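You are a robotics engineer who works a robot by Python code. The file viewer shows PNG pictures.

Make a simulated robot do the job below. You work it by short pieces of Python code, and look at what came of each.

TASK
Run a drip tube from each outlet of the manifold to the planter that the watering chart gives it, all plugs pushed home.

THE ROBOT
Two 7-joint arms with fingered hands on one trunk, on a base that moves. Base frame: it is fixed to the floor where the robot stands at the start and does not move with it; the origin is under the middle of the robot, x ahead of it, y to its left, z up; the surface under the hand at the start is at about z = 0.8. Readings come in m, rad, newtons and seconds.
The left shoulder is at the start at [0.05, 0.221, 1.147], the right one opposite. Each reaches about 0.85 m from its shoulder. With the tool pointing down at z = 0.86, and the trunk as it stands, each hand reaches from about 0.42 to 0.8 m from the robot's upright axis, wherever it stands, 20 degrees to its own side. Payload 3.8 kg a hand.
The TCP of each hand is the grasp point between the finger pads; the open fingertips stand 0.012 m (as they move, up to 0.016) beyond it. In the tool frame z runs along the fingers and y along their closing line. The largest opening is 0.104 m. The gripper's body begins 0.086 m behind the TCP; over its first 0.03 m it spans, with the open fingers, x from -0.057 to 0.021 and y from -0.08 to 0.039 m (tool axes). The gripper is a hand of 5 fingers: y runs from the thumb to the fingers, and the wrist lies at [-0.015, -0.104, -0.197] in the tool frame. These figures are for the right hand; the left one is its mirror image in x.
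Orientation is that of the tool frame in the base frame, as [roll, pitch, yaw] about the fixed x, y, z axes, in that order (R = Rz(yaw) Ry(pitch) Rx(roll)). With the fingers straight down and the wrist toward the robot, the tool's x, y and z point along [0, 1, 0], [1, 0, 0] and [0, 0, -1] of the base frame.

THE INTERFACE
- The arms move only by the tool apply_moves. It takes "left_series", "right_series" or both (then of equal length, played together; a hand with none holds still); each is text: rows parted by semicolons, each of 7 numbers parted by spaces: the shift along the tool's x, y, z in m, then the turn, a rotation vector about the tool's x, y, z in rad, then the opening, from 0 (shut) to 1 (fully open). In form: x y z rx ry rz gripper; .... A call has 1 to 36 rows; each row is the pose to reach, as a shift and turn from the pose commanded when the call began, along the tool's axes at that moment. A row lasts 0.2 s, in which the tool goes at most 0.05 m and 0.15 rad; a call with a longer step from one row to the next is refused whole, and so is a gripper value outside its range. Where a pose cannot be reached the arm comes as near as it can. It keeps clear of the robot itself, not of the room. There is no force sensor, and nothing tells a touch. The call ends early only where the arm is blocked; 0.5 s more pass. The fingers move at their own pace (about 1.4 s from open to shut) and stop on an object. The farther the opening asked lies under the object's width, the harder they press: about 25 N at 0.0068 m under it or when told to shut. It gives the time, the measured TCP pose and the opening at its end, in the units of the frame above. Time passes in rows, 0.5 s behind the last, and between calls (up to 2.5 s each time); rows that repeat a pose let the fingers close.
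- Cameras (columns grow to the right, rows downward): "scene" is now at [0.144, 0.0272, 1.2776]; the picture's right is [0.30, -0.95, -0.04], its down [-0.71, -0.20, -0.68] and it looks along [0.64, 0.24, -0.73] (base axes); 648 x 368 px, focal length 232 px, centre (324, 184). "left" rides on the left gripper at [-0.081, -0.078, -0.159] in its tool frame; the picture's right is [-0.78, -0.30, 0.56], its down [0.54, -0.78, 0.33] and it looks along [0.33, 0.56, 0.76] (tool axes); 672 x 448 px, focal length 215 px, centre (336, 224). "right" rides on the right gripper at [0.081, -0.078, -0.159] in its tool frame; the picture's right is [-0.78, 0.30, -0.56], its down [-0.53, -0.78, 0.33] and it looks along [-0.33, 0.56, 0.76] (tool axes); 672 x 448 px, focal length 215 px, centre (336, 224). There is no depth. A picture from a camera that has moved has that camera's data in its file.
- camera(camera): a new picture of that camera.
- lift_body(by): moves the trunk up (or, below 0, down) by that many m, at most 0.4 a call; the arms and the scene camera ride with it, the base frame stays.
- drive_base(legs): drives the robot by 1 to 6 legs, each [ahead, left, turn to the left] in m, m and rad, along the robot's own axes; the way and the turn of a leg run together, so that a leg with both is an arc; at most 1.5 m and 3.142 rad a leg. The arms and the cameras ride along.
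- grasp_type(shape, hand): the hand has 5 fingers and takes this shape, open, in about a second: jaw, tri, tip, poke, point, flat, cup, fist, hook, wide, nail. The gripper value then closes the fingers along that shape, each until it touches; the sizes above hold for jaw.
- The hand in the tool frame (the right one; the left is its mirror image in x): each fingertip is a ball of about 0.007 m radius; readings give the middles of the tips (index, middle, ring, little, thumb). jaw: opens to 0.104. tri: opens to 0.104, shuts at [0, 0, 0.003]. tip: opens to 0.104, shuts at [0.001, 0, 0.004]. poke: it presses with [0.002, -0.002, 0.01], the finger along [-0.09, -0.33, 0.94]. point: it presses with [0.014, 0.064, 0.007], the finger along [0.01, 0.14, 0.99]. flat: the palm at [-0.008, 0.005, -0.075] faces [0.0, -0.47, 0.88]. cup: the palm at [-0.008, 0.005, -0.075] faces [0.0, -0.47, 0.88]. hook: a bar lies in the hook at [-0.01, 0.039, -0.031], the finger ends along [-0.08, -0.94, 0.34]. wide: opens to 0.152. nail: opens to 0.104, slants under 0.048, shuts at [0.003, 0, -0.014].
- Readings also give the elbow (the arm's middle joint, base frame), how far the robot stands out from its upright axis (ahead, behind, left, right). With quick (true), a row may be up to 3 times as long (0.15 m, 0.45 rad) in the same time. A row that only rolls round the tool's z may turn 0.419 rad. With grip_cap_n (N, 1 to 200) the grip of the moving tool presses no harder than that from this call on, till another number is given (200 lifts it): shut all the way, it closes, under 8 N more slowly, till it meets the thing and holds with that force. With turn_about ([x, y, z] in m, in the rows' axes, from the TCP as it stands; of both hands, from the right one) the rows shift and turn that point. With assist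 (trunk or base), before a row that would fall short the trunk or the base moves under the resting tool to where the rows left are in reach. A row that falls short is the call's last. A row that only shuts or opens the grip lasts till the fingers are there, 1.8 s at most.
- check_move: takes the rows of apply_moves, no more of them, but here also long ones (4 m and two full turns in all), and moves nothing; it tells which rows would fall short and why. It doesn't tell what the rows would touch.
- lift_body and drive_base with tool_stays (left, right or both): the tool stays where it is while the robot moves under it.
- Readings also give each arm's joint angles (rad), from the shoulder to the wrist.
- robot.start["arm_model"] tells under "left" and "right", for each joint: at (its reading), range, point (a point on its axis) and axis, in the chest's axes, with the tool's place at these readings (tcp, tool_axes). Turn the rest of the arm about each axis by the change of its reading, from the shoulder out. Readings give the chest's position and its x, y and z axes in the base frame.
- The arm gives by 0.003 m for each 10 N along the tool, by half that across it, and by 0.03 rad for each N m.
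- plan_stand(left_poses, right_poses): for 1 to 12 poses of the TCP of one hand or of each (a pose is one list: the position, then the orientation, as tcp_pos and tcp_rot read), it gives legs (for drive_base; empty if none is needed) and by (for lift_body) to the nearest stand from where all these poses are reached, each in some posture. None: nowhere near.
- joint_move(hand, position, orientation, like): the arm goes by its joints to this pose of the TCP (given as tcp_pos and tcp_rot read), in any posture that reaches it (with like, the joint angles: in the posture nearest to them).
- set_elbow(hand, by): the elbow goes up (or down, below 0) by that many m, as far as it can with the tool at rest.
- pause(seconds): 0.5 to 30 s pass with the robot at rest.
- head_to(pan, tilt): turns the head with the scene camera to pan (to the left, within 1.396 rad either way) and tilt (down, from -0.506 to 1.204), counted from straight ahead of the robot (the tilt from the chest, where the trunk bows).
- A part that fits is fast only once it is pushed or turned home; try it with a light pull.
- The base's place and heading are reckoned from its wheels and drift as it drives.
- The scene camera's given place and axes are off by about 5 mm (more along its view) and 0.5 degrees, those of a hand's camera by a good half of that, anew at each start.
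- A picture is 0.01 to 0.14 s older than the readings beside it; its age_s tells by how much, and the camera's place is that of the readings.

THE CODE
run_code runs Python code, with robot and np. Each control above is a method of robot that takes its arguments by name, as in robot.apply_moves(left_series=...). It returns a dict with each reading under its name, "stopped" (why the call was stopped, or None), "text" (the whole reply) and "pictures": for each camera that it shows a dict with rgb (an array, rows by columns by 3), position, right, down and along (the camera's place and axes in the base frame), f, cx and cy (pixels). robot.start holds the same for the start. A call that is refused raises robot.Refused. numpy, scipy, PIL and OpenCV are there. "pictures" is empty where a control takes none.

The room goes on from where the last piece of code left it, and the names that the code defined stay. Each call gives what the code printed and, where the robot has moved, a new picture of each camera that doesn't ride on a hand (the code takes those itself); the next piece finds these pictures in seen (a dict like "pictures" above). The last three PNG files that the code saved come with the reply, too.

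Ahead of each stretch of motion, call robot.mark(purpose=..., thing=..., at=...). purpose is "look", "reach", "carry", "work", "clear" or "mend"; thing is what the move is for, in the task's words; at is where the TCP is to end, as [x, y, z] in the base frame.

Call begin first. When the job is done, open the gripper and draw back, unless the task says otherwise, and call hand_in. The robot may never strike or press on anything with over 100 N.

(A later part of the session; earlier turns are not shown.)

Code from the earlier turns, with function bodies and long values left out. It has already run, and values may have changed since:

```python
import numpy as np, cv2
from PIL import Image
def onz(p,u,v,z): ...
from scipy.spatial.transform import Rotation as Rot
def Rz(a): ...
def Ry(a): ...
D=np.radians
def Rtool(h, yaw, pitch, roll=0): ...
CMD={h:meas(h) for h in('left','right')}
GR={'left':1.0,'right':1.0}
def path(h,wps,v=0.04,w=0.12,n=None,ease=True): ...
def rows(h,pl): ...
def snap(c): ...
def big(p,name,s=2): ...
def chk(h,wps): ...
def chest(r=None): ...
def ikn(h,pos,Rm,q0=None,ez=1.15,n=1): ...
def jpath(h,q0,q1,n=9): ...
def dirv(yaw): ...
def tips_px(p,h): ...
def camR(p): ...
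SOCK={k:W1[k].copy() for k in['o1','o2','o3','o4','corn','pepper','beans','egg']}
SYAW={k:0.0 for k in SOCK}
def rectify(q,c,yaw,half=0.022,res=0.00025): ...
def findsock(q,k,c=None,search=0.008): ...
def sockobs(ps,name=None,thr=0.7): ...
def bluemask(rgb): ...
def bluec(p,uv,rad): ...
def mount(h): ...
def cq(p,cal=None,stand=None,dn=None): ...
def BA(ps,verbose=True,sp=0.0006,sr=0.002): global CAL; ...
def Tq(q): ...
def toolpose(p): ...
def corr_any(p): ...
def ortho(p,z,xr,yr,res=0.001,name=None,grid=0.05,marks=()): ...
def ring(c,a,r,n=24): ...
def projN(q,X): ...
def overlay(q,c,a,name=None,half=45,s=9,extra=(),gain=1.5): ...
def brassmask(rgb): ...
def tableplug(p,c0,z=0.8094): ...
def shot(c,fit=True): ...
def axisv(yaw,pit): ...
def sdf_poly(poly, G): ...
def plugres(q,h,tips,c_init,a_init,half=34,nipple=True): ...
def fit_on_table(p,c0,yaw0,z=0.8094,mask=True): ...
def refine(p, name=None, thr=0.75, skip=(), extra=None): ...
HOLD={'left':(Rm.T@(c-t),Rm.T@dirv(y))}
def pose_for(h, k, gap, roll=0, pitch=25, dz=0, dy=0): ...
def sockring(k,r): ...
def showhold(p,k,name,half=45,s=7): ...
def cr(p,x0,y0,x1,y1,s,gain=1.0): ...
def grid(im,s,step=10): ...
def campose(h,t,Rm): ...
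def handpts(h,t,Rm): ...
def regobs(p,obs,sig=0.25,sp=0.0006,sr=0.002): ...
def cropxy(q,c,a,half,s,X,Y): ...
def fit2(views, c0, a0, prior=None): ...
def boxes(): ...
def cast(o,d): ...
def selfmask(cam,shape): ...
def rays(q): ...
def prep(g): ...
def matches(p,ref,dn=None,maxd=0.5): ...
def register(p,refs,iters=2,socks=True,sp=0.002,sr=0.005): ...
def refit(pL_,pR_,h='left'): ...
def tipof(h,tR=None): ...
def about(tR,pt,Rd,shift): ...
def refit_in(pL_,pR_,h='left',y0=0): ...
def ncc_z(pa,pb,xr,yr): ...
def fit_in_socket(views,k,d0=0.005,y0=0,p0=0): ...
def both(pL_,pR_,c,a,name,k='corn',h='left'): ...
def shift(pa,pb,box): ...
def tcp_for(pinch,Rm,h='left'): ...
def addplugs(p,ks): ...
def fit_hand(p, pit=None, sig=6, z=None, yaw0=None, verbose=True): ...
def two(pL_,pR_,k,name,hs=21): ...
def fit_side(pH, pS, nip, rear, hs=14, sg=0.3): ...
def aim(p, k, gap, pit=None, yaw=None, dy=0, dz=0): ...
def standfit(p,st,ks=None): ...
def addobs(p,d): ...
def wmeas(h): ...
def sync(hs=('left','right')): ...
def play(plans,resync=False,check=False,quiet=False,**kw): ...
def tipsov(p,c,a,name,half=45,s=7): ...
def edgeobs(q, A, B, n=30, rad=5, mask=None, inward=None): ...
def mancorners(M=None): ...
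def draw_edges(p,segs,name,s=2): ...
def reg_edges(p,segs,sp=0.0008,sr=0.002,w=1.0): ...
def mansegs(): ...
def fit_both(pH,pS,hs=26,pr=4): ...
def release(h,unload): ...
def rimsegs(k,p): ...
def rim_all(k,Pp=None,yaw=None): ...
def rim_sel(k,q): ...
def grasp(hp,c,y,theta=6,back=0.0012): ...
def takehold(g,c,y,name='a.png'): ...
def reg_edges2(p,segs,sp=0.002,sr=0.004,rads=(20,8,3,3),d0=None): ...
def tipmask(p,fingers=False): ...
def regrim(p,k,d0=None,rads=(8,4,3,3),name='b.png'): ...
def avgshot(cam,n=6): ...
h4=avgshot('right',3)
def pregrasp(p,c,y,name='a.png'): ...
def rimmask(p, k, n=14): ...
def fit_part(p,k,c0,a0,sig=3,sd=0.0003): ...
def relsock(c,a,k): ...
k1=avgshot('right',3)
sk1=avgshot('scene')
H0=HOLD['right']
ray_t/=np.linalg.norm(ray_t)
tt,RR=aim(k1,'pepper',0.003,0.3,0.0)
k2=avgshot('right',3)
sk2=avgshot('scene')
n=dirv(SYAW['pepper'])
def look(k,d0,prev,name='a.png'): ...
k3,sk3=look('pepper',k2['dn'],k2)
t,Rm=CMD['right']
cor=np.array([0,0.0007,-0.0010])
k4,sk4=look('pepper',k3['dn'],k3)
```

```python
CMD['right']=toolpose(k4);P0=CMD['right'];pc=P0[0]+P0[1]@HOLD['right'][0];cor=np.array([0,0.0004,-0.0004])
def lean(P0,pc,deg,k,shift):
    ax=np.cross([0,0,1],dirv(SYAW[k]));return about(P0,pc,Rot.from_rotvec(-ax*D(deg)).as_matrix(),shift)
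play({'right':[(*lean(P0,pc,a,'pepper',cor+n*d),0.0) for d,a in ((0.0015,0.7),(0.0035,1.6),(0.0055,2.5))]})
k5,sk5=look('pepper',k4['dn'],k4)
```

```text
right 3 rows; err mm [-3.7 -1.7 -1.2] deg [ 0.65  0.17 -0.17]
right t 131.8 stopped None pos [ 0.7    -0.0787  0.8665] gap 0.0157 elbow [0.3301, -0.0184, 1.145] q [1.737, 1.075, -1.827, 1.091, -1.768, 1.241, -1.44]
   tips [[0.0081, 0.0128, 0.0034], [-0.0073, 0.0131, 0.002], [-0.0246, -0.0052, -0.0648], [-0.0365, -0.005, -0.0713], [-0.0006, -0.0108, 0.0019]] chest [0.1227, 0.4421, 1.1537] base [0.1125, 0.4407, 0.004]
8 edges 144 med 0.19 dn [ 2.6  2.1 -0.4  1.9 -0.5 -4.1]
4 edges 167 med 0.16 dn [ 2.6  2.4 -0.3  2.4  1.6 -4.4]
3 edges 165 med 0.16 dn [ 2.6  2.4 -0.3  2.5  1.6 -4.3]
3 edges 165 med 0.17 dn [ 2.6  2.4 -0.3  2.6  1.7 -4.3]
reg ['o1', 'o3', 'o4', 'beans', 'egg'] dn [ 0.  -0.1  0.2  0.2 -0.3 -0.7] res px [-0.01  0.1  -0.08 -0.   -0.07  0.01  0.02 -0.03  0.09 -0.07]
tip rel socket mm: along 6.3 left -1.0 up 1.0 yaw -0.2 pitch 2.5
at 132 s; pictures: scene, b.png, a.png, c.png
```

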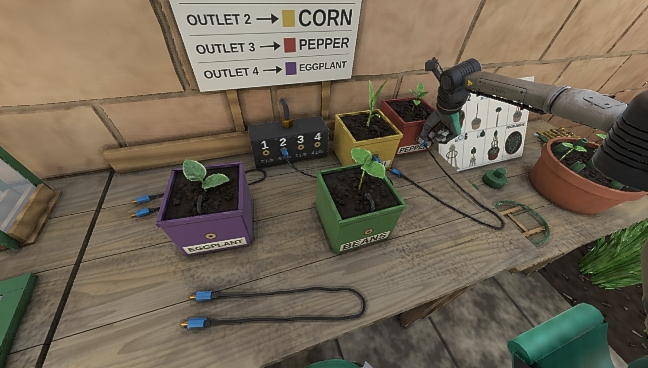

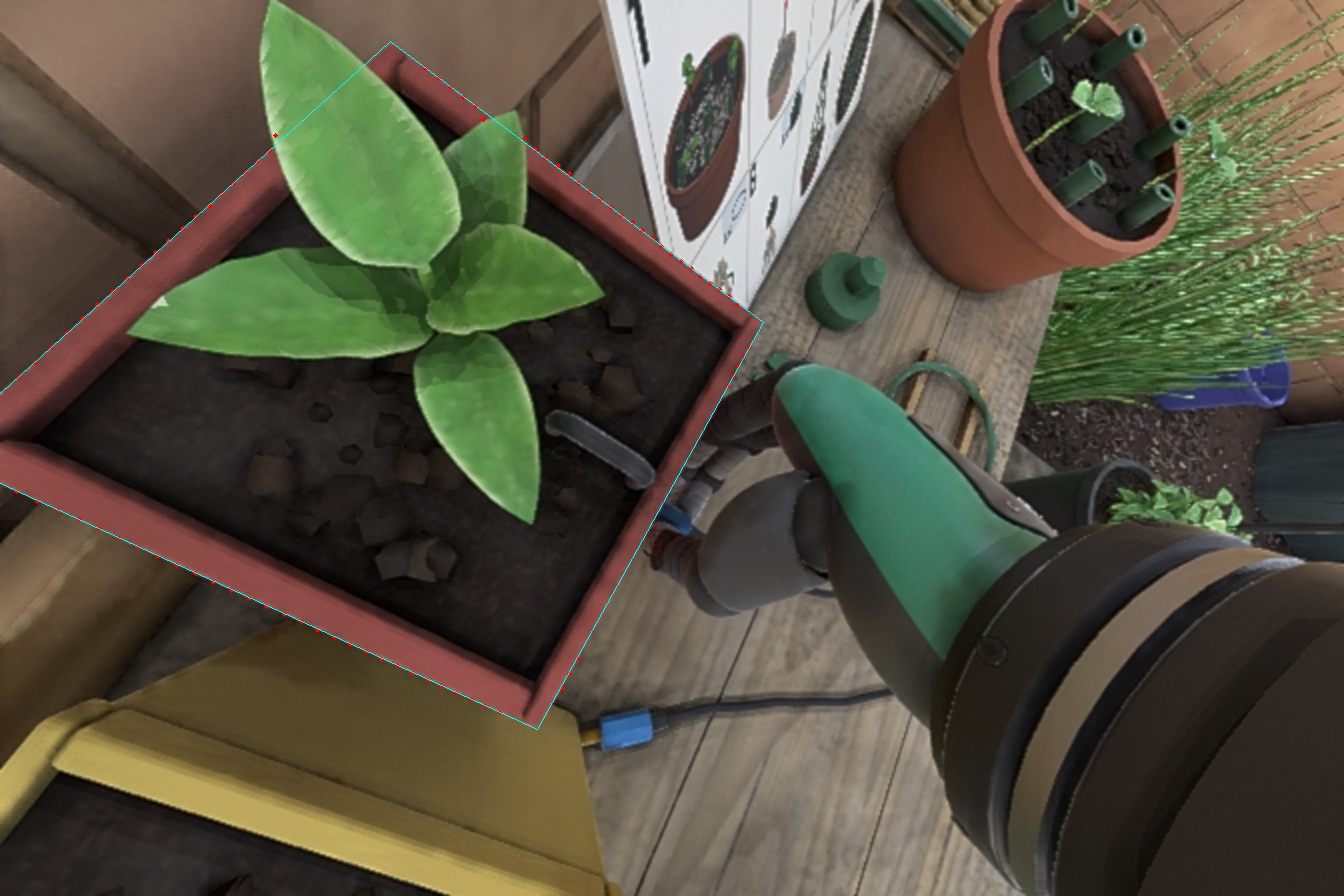

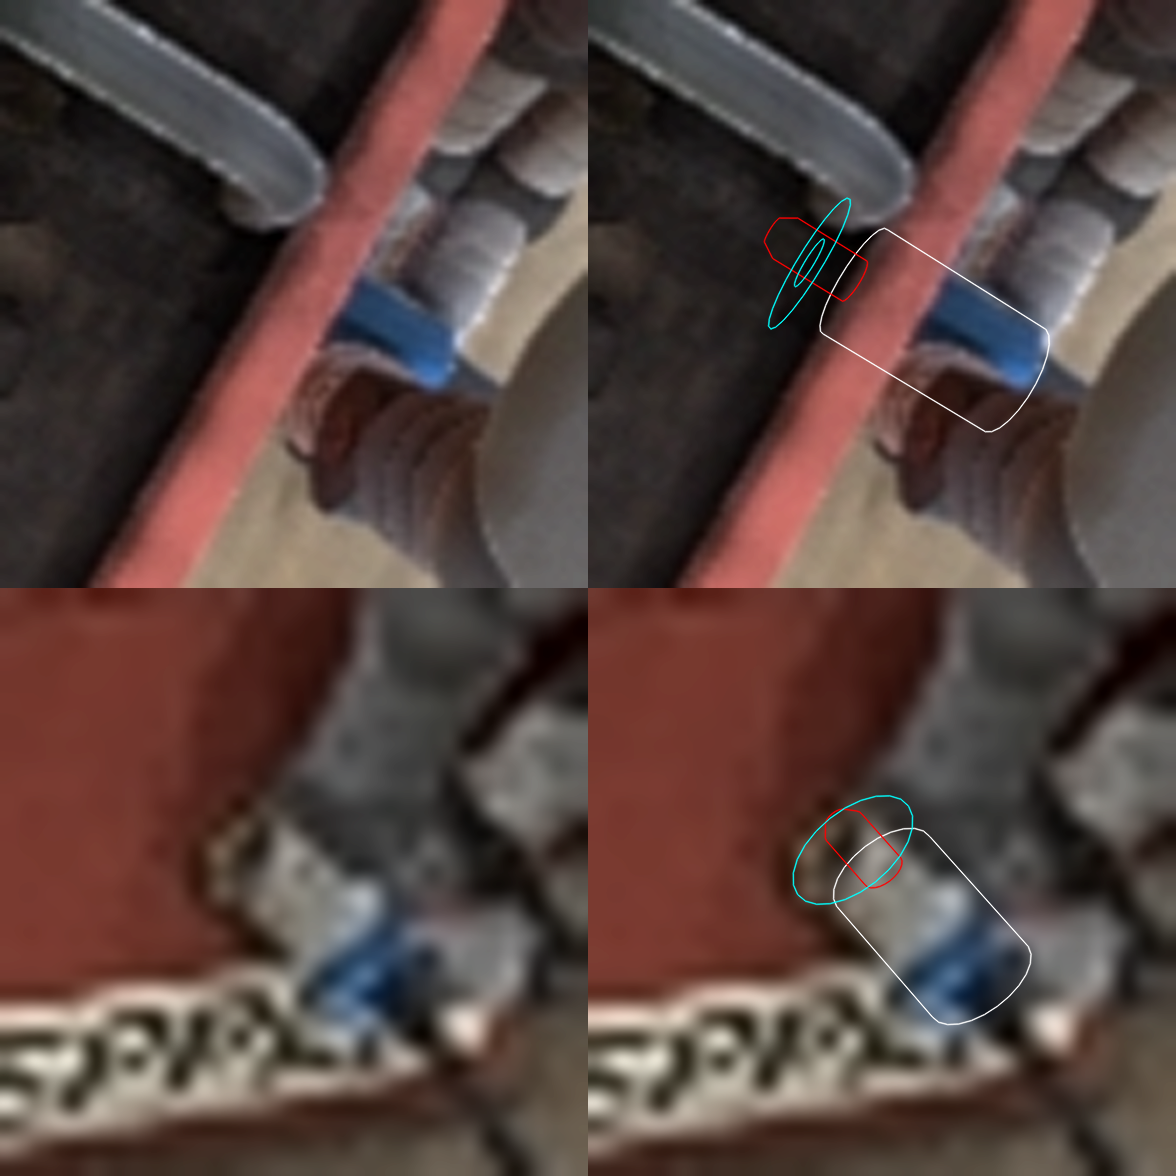

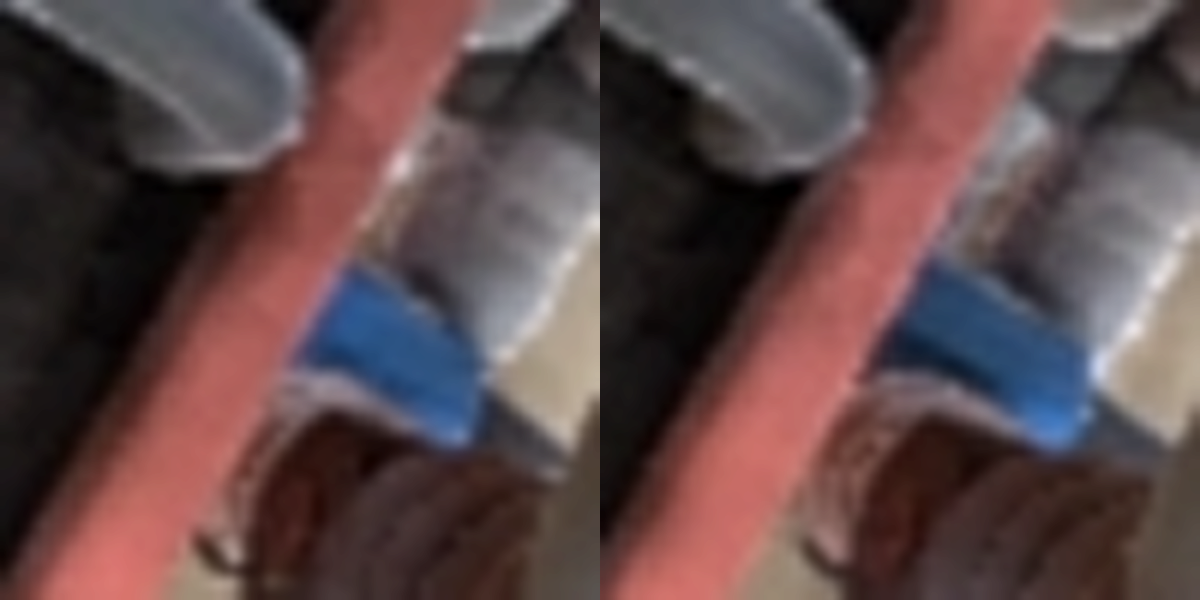

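```python
print([onz(cq(h4),u/2,v/2,0.801).round(4) for u,v in[(92,312),(143,287)]])
print([onz(cq(k5),u/2,v/2,z).round(4) for u,v,z in[(100,690,0.801),(195,590,0.801)]])
q=cq(sk5);print([onz(q,u/2,v/2,0.801).round(4) for u,v in[(230,342),(400,322),(500,310),(660,288)]])
Image.fromarray(np.hstack([cr(h4,0,30,120,190,5,1.8),cr(k5,0,230,120,390,5,1.8)])).save('a.png')
Image.fromarray(cr(sk5,310,70,460,170,8,1.3)).save('b.png')
```

```text
[array([8.608e-01, 6.000e-04, 8.010e-01]), array([ 0.8622, -0.0171,  0.801 ])]
[array([0.8604, 0.0864, 0.801 ]), array([0.8561, 0.04  , 0.801 ])]
[array([0.8731, 0.7794, 0.801 ]), array([0.8573, 0.5632, 0.801 ]), array([0.8475, 0.4207, 0.801 ]), array([0.837 , 0.1614, 0.801 ])]
at 132 s; pictures: a.png, b.png
```

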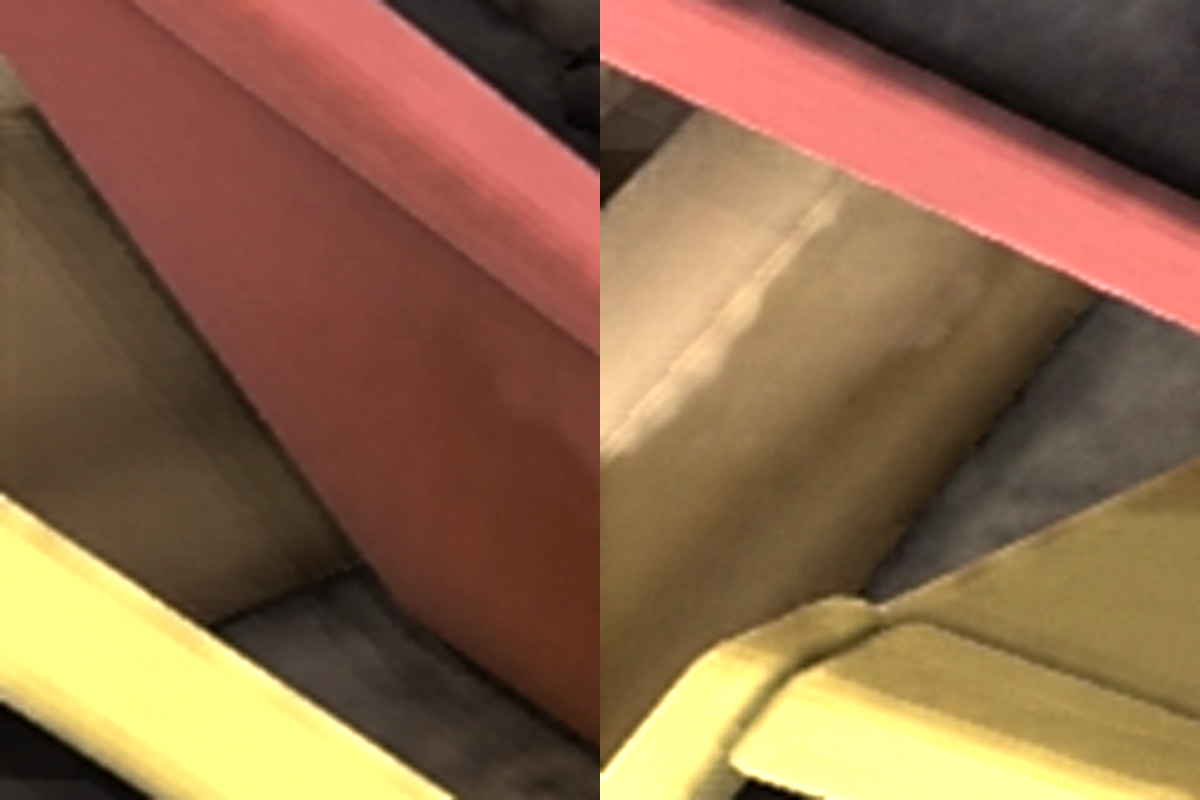

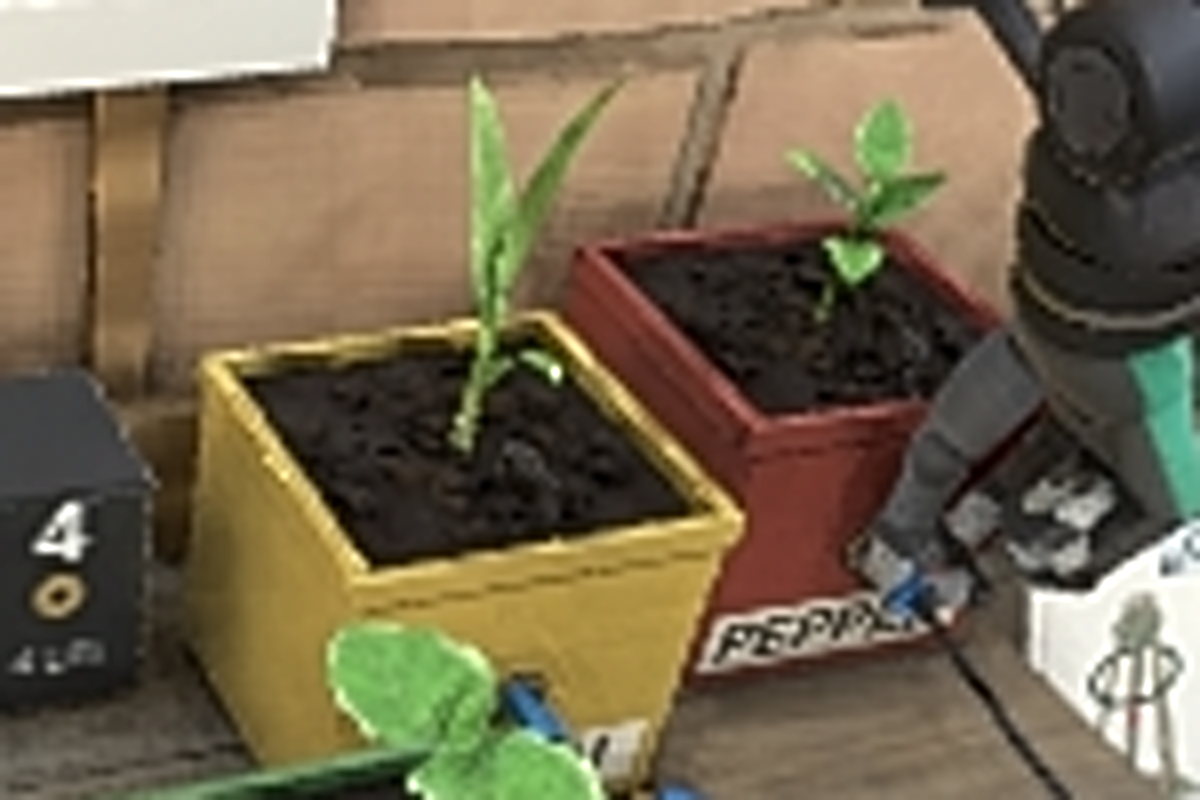

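```python
t,Rm=CMD['right'];cor=np.array([0,0.0006,-0.0002])
play({'right':[(t+cor+n*d,Rm,0.0) for d in (0.002,0.0045,0.007)]})
k6,sk6=look('pepper',k5['dn']+np.array([2.5,1,0,0,0,0])*1e-3,k5)
```

```text
right 3 rows; err mm [-7.4 -3.3 -0.6] deg [ 0.54  0.45 -0.36]
right t 132.8 stopped None pos [ 0.7033 -0.0798  0.8669] gap 0.0158 elbow [0.3385, -0.0157, 1.1442] q [1.728, 1.049, -1.824, 1.045, -1.759, 1.243, -1.459]
   tips [[0.0064, 0.0127, 0.0032], [-0.0086, 0.0128, 0.0014], [-0.0246, -0.0052, -0.0648], [-0.0365, -0.005, -0.0713], [-0.0013, -0.0104, 0.0007]] chest [0.1211, 0.4408, 1.1536] base [0.1125, 0.4406, 0.004]
8 edges 158 med 0.25 dn [ 2.   3.1  0.1 -3.9 -1.8 11.8]
4 edges 165 med 0.19 dn [ 0.9  3.8  0.  -0.7  2.4 16. ]
3 edges 165 med 0.19 dn [ 1.   3.7  0.  -1.   2.1 15.8]
3 edges 164 med 0.18 dn [ 1.   3.8  0.  -0.9  2.1 15.9]
reg ['o1', 'o3', 'o4', 'beans', 'egg'] dn [ 0.  -0.1  0.2  0.1 -0.2 -1.1] res px [-0.01  0.13 -0.1   0.04 -0.08 -0.01  0.06 -0.06  0.07 -0.08]
tip rel socket mm: along 8.8 left -1.6 up 0.6 yaw -1.4 pitch 2.5
at 133 s; pictures: scene, b.png, a.png, c.png
```

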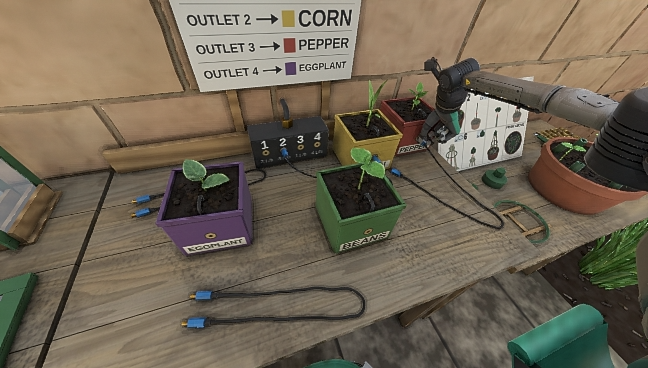

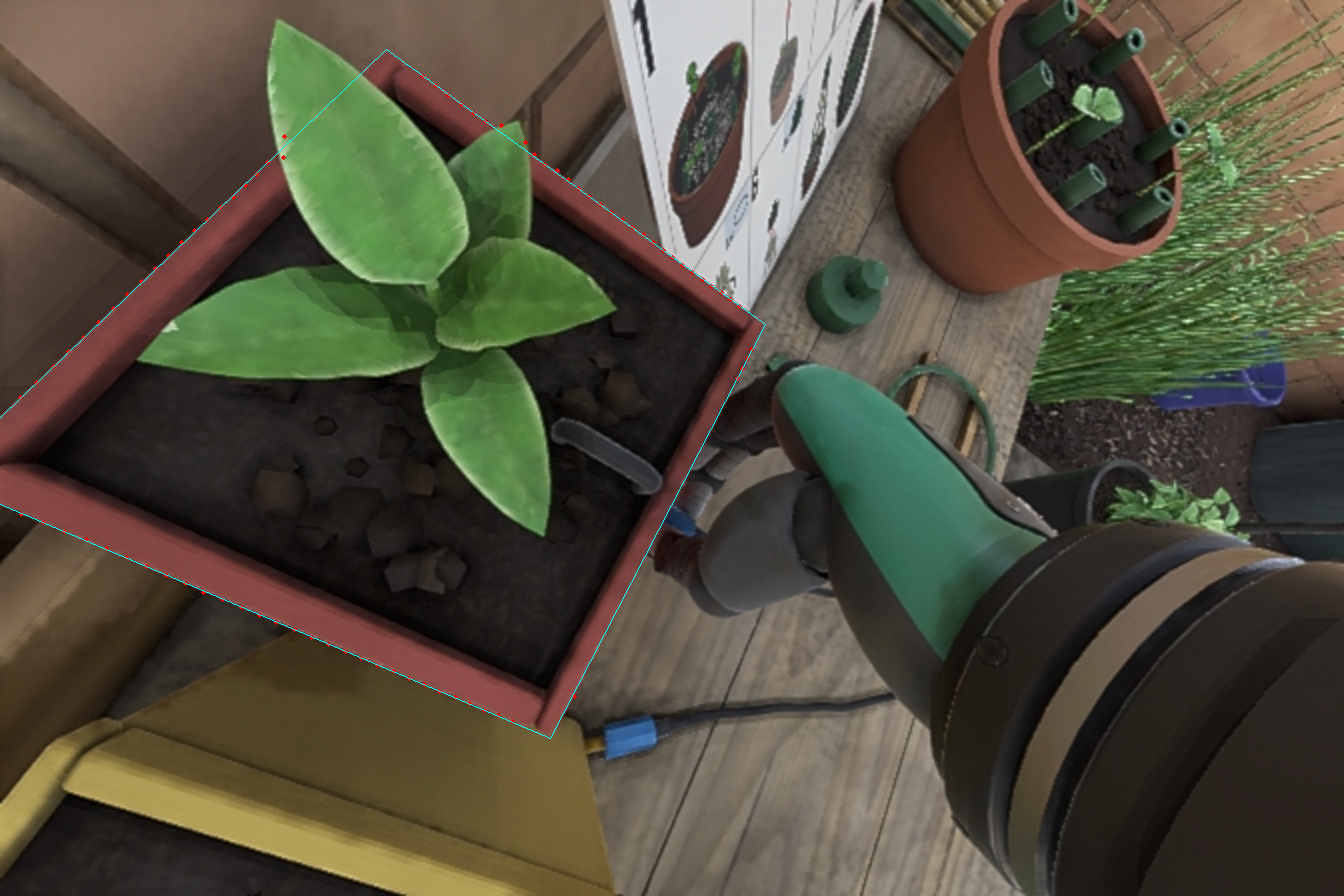

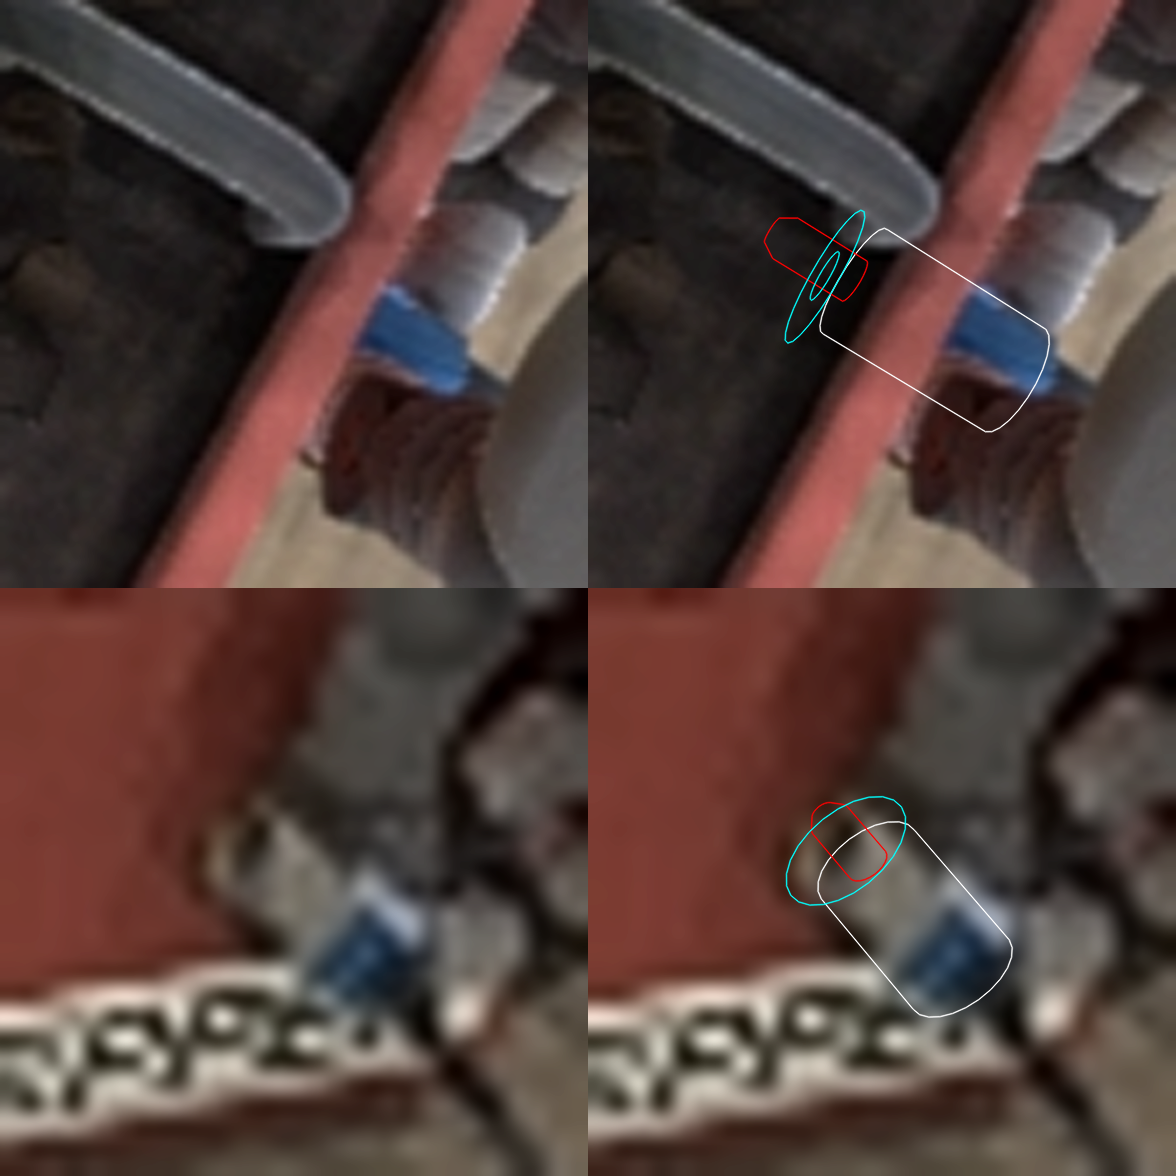

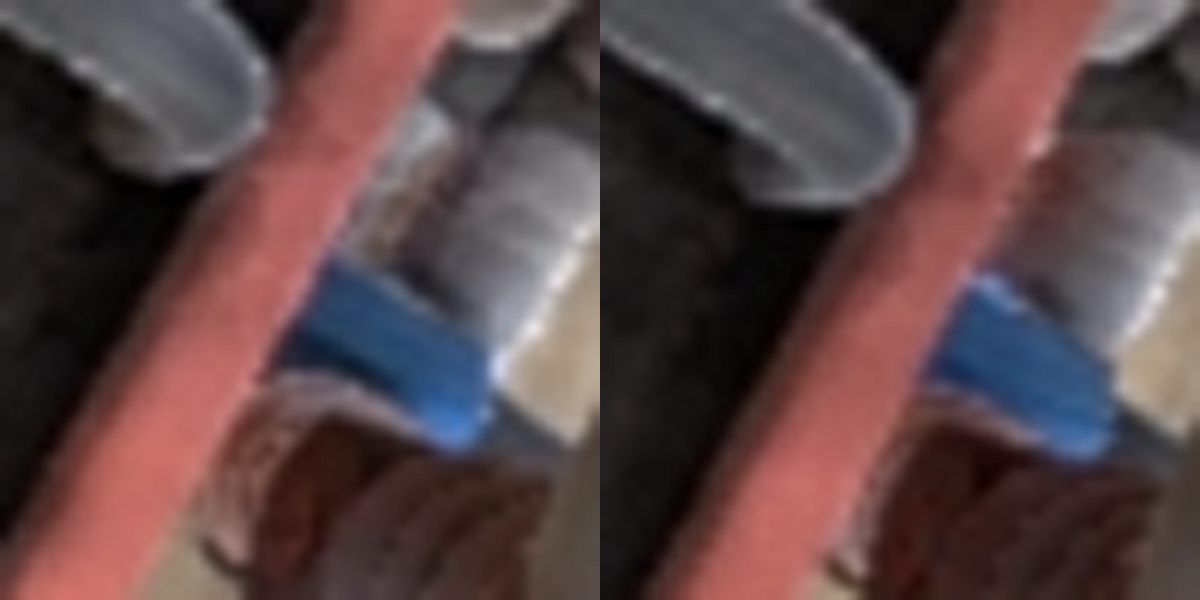

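```python
P0=CMD['right'];pc=P0[0]+P0[1]@HOLD['right'][0]
def tw(P0,pc,yaw,pit,shift):
    return about(P0,pc,Rz(D(yaw))@Ry(-D(pit)),np.array(shift))
play({'right':[(*tw(P0,pc,1.4*s,-1.5*s,[0,0.0024*s,0.0004*s]),0.0) for s in (0.35,0.7,1.0)]})
k7,sk7=look('pepper',k6['dn'],k6)
```

```text
right 3 rows; err mm [-6.  -6.2 -1.5] deg [ 0.77  0.29 -0.54]
right t 133.7 stopped None pos [ 0.7048 -0.0804  0.8664] gap 0.0158 elbow [0.3418, -0.013, 1.1424] q [1.728, 1.03, -1.82, 1.014, -1.744, 1.26, -1.503]
   tips [[0.0074, 0.0139, 0.0029], [-0.009, 0.0145, 0.0016], [-0.0246, -0.0052, -0.0648], [-0.0365, -0.005, -0.0713], [-0.0017, -0.0097, 0.0006]] chest [0.1222, 0.4411, 1.1522] base [0.1127, 0.4406, 0.006]
8 edges 168 med 0.22 dn [ 0.5  3.5 -0.9 -1.6  1.5 15.9]
4 edges 164 med 0.19 dn [ 0.6  3.6 -0.9 -1.3  0.9 16.6]
3 edges 164 med 0.19 dn [ 0.6  3.6 -0.9 -1.2  1.  16.6]
3 edges 164 med 0.19 dn [ 0.6  3.6 -0.9 -1.1  1.1 16.6]
reg ['o1', 'o3', 'o4', 'beans', 'egg'] dn [ 0.  -0.1  0.2  0.  -0.2 -1. ] res px [-0.01  0.12 -0.1   0.03 -0.08 -0.03  0.05 -0.03  0.09 -0.08]
tip rel socket mm: along 9.2 left -0.2 up 0.6 yaw -0.1 pitch 1.1
at 134 s; pictures: scene, b.png, a.png, c.png
```

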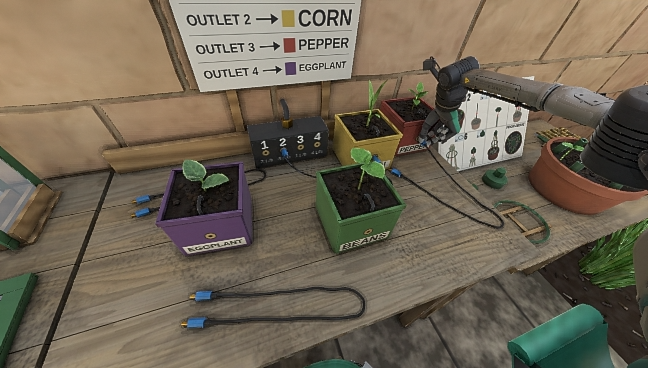

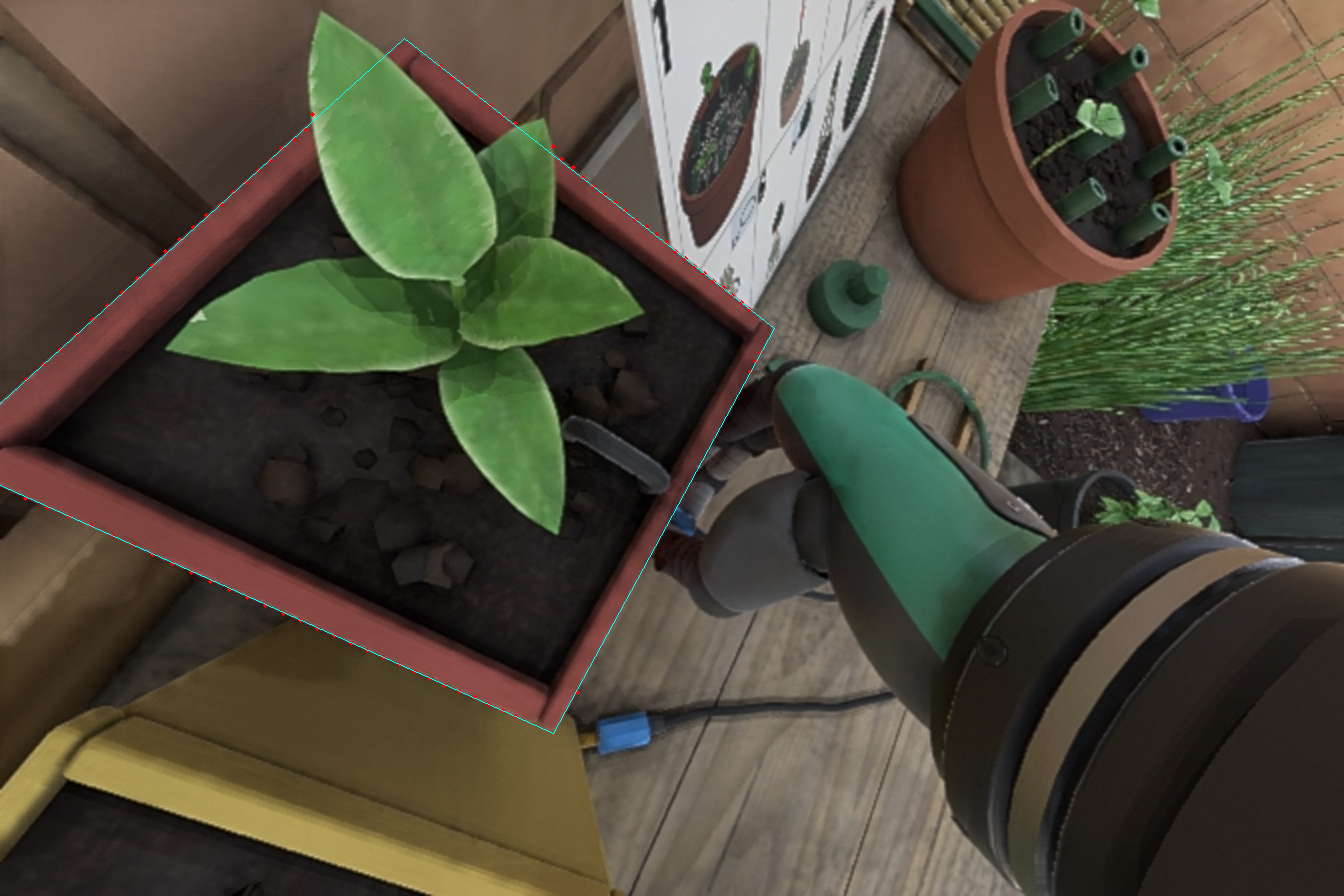

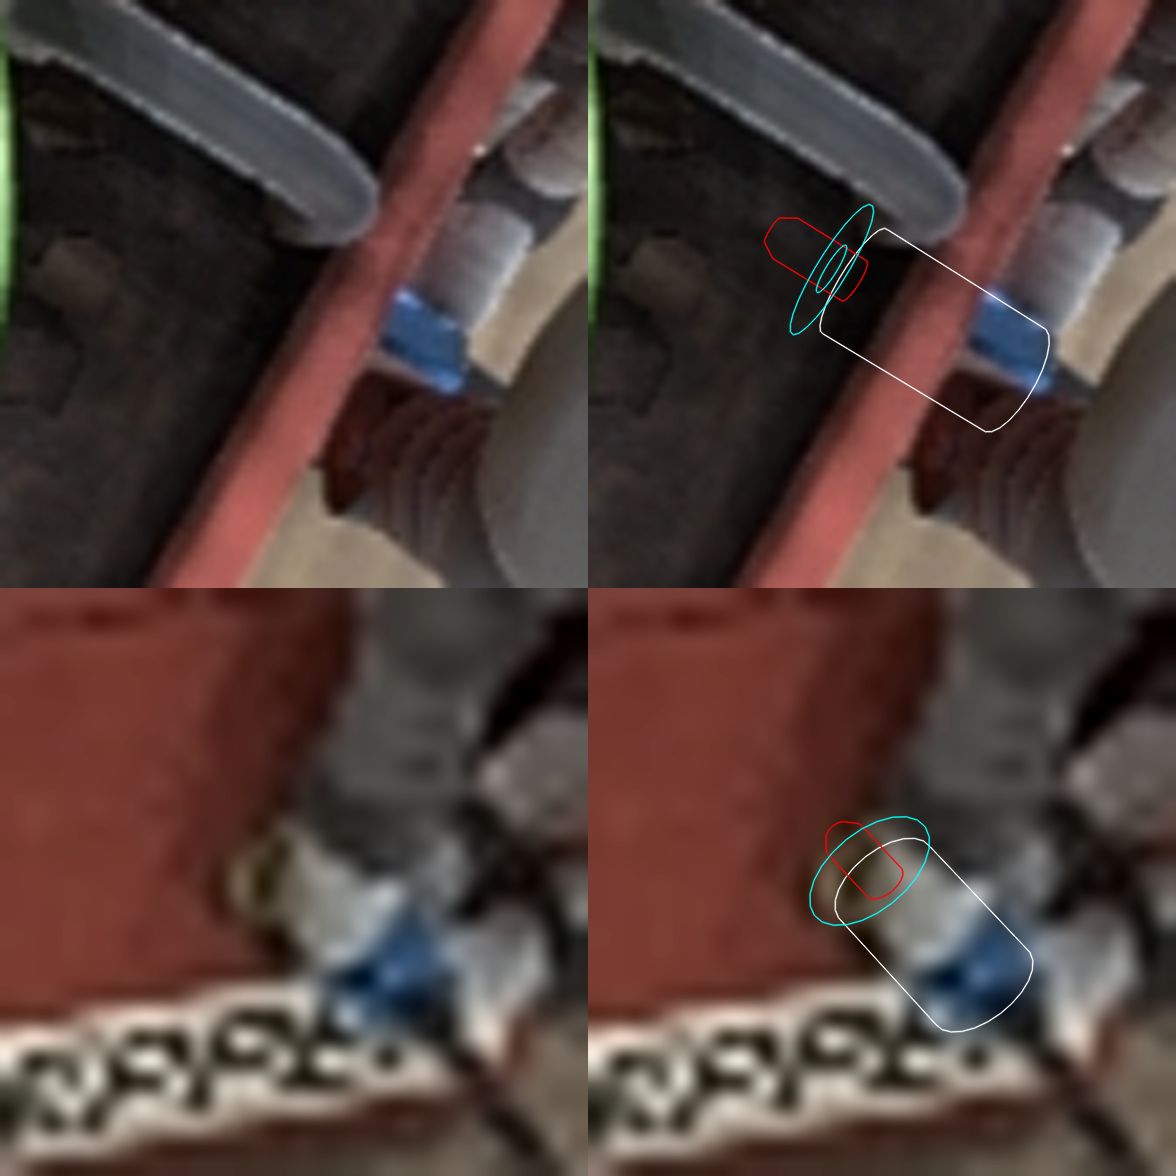

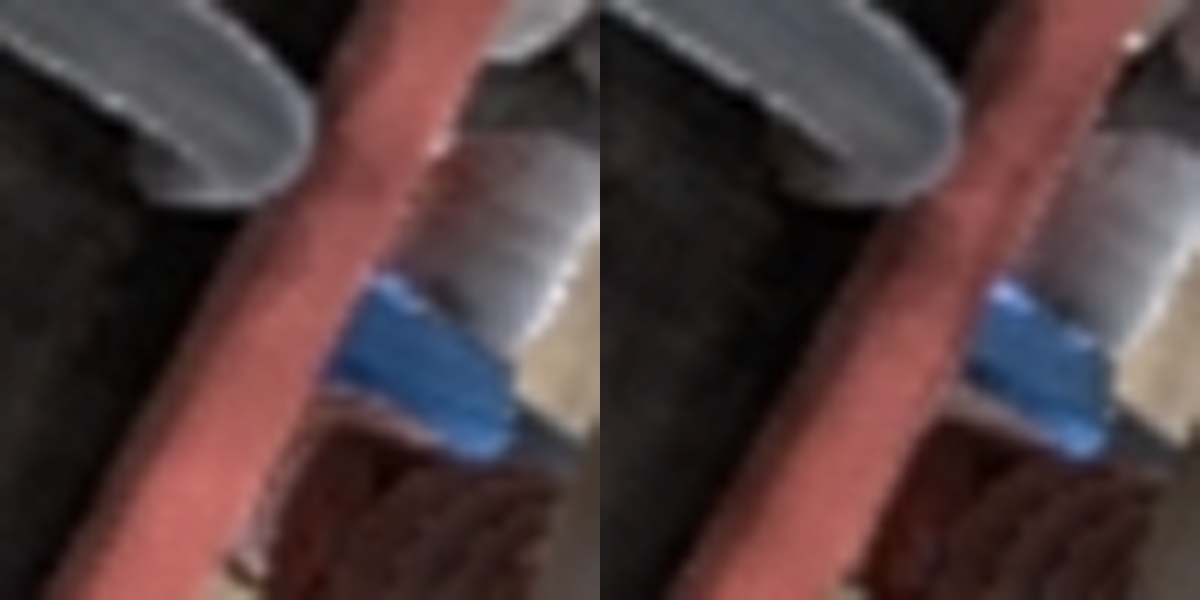

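```python
t,Rm=CMD['right']
play({'right':[(t+np.array([0.0015,0,-0.0018])*s,Rm,0.0) for s in (0.35,0.7,1.0)]})
k8,sk8=look('pepper',k7['dn'],k7)
```

```text
right 3 rows; err mm [-7.3 -6.1  0.1] deg [ 0.77  0.4  -0.48]
right t 134.4 stopped None pos [ 0.705  -0.0803  0.8662] gap 0.0158 elbow [0.3418, -0.013, 1.1424] q [1.726, 1.026, -1.82, 1.011, -1.744, 1.26, -1.504]
   tips [[0.0074, 0.0139, 0.0029], [-0.009, 0.0145, 0.0016], [-0.0246, -0.0052, -0.0648], [-0.0365, -0.005, -0.0713], [-0.0017, -0.0097, 0.0006]] chest [0.122, 0.4413, 1.1522] base [0.1126, 0.4406, 0.004]
8 edges 168 med 0.22 dn [ 0.3  3.2 -1.  -2.4  2.3 15.4]
4 edges 164 med 0.19 dn [ 0.3  3.5 -1.  -1.   2.3 16.6]
3 edges 164 med 0.20 dn [ 0.3  3.5 -1.  -1.2  2.2 16.6]
3 edges 164 med 0.20 dn [ 0.3  3.5 -1.  -1.1  2.3 16.6]
reg ['o1', 'o3', 'o4', 'beans', 'egg'] dn [ 0.  -0.1  0.1  0.2 -0.2 -1. ] res px [-0.03  0.09 -0.11  0.   -0.02  0.    0.05 -0.05  0.07 -0.04]
tip rel socket mm: along 9.6 left -0.1 up 0.3 yaw -0.1 pitch 1.0
at 134 s; pictures: scene, b.png, a.png, c.png
```

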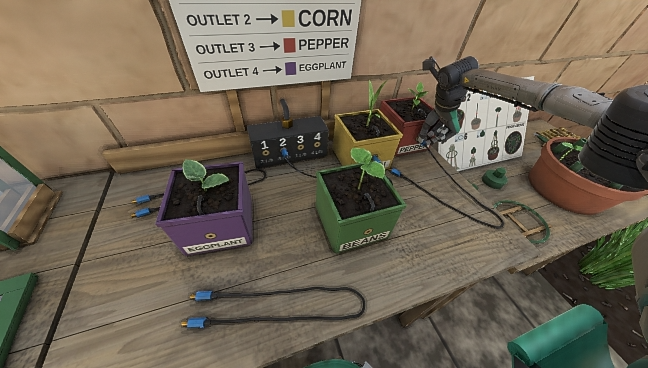

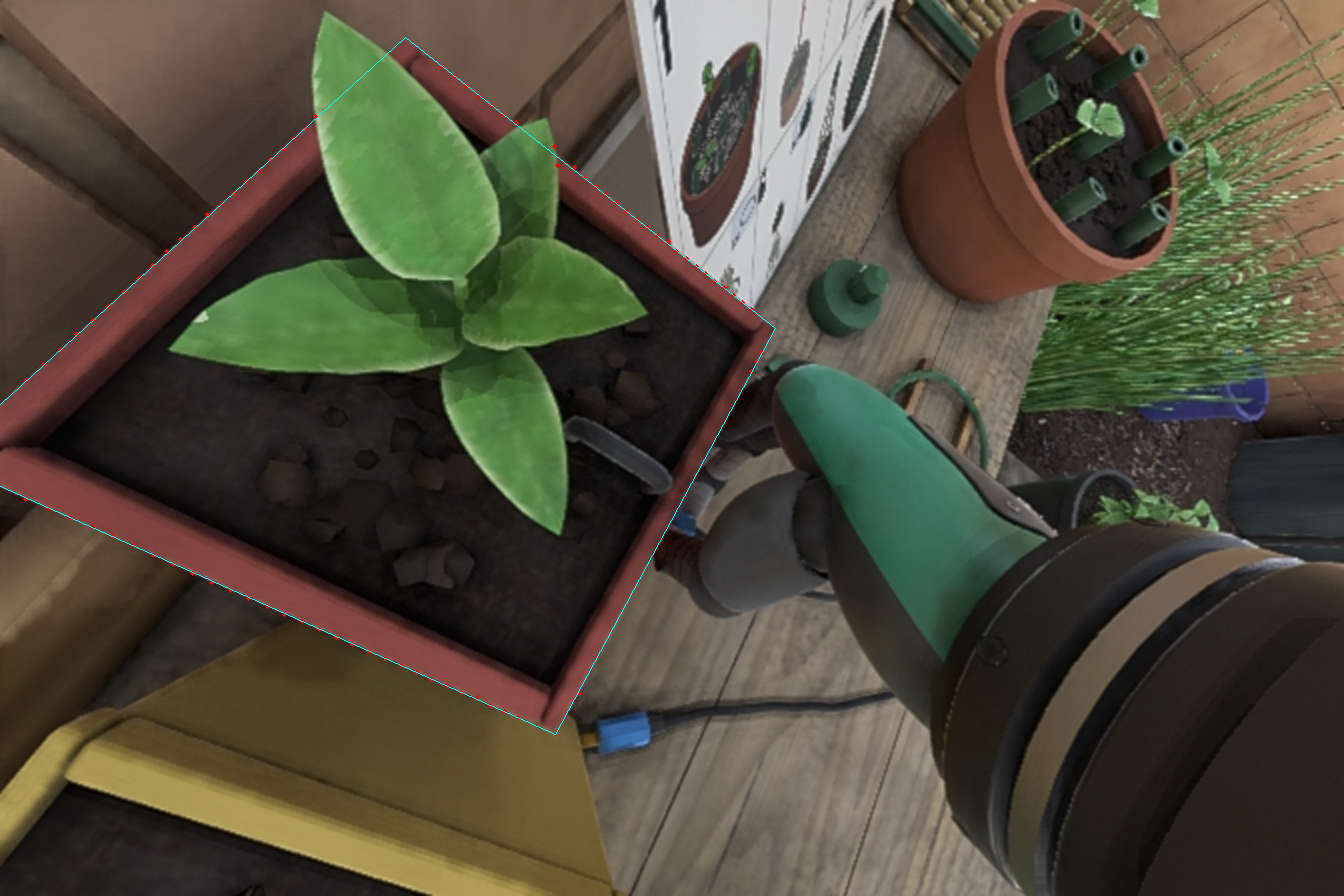

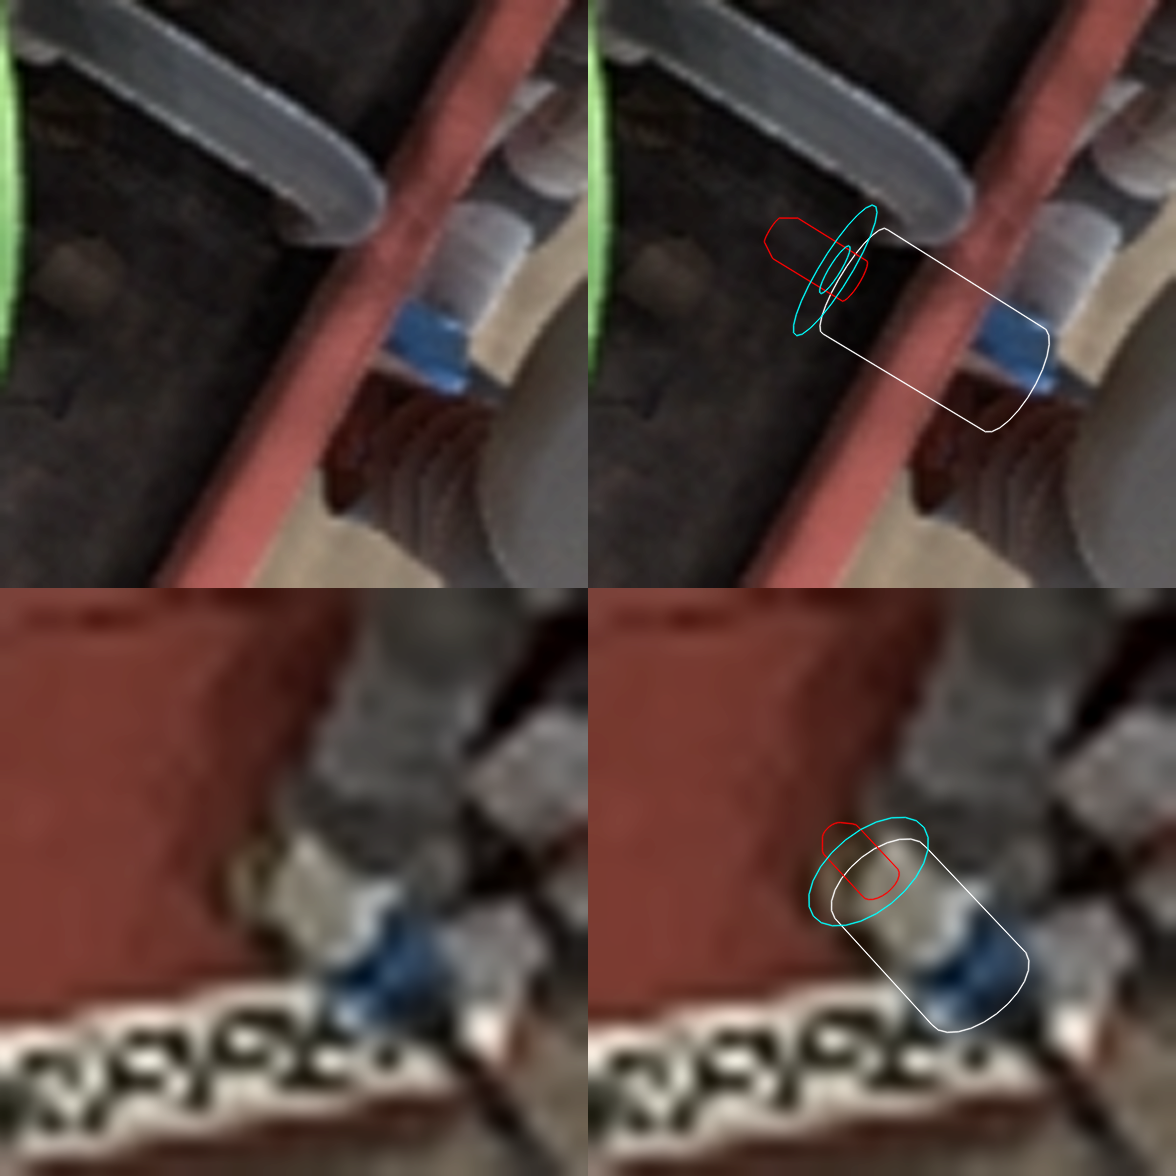

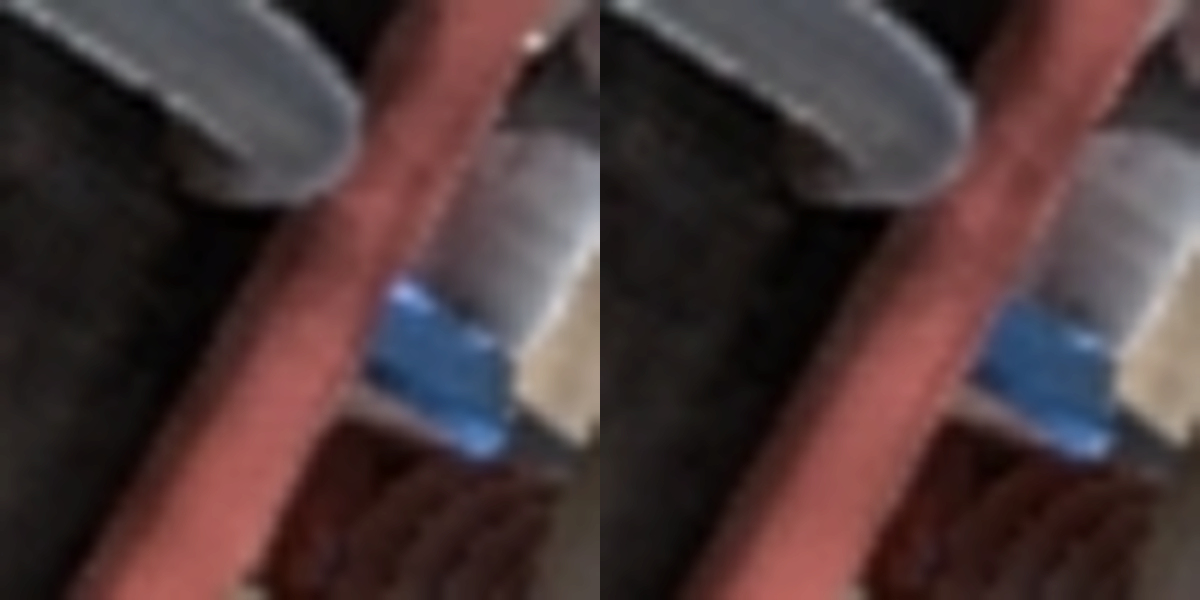

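```python
SOCK['pepper']=SOCK['pepper']+[0.0028,0.0018,0];SYAW['pepper']=-0.2
t,Rm=CMD['right'];t1=t+[-0.0058,-0.003,0.001]
Rg=Rtool('right',0,25,12);hv=np.array([0.682,-0.084,0.892])
robot.mark(purpose='mend',thing='plug in the pepper socket, new grip',at=hv.round(3).tolist())
pR=[(t+(t1-t)*0.5,Rm,0.0),(t1,Rm,0.0),(t1,Rm,0.3)];CM=CMD['right'];CMD['right']=(t1,Rm);GR['right']=0.3
pR+=path('right',[(t1+[-0.008,-0.003,0.014],Rtool('right',1,12,18)),(hv,Rg)],v=0.02,w=0.11);CMD['right']=CM
play({'right':pR},check=True)
m1=avgshot('right',3);m1['dn']=k2['dn'].copy();big(m1,'a.png');sm1=avgshot('scene');refine(sm1,skip=('pepper',))
Image.fromarray(np.hstack([cr(m1,280,200,380,300,7,1.5),cr(sm1,405,122,440,157,20,1.5)])).save('b.png')
```

```text
right 9 rows; err mm [-1.1 -1.5 -2.3] deg [ 0.63 -0.11  0.31]
right t 137.3 stopped None pos [ 0.6837 -0.0803  0.8897] gap 0.0309 elbow [0.2597, -0.0548, 1.1454] q [1.778, 1.328, -1.84, 1.536, -2.112, 1.152, -0.997]
   tips [[0.0088, 0.0236, 0.0044], [-0.0094, 0.0217, 0.004], [-0.0255, -0.0063, -0.0545], [-0.0358, -0.0085, -0.0619], [0.0, -0.0228, 0.0024]] chest [0.1253, 0.4404, 1.1524] base [0.1126, 0.4407, 0.006]
reg ['o1', 'o3', 'o4', 'beans', 'egg'] dn [-0.  -0.1  0.2  0.  -0.3 -0.6] res px [ 0.    0.14 -0.09  0.03 -0.07 -0.03  0.01 -0.01  0.1  -0.1 ]
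at 137 s; pictures: scene, a.png, b.png
```

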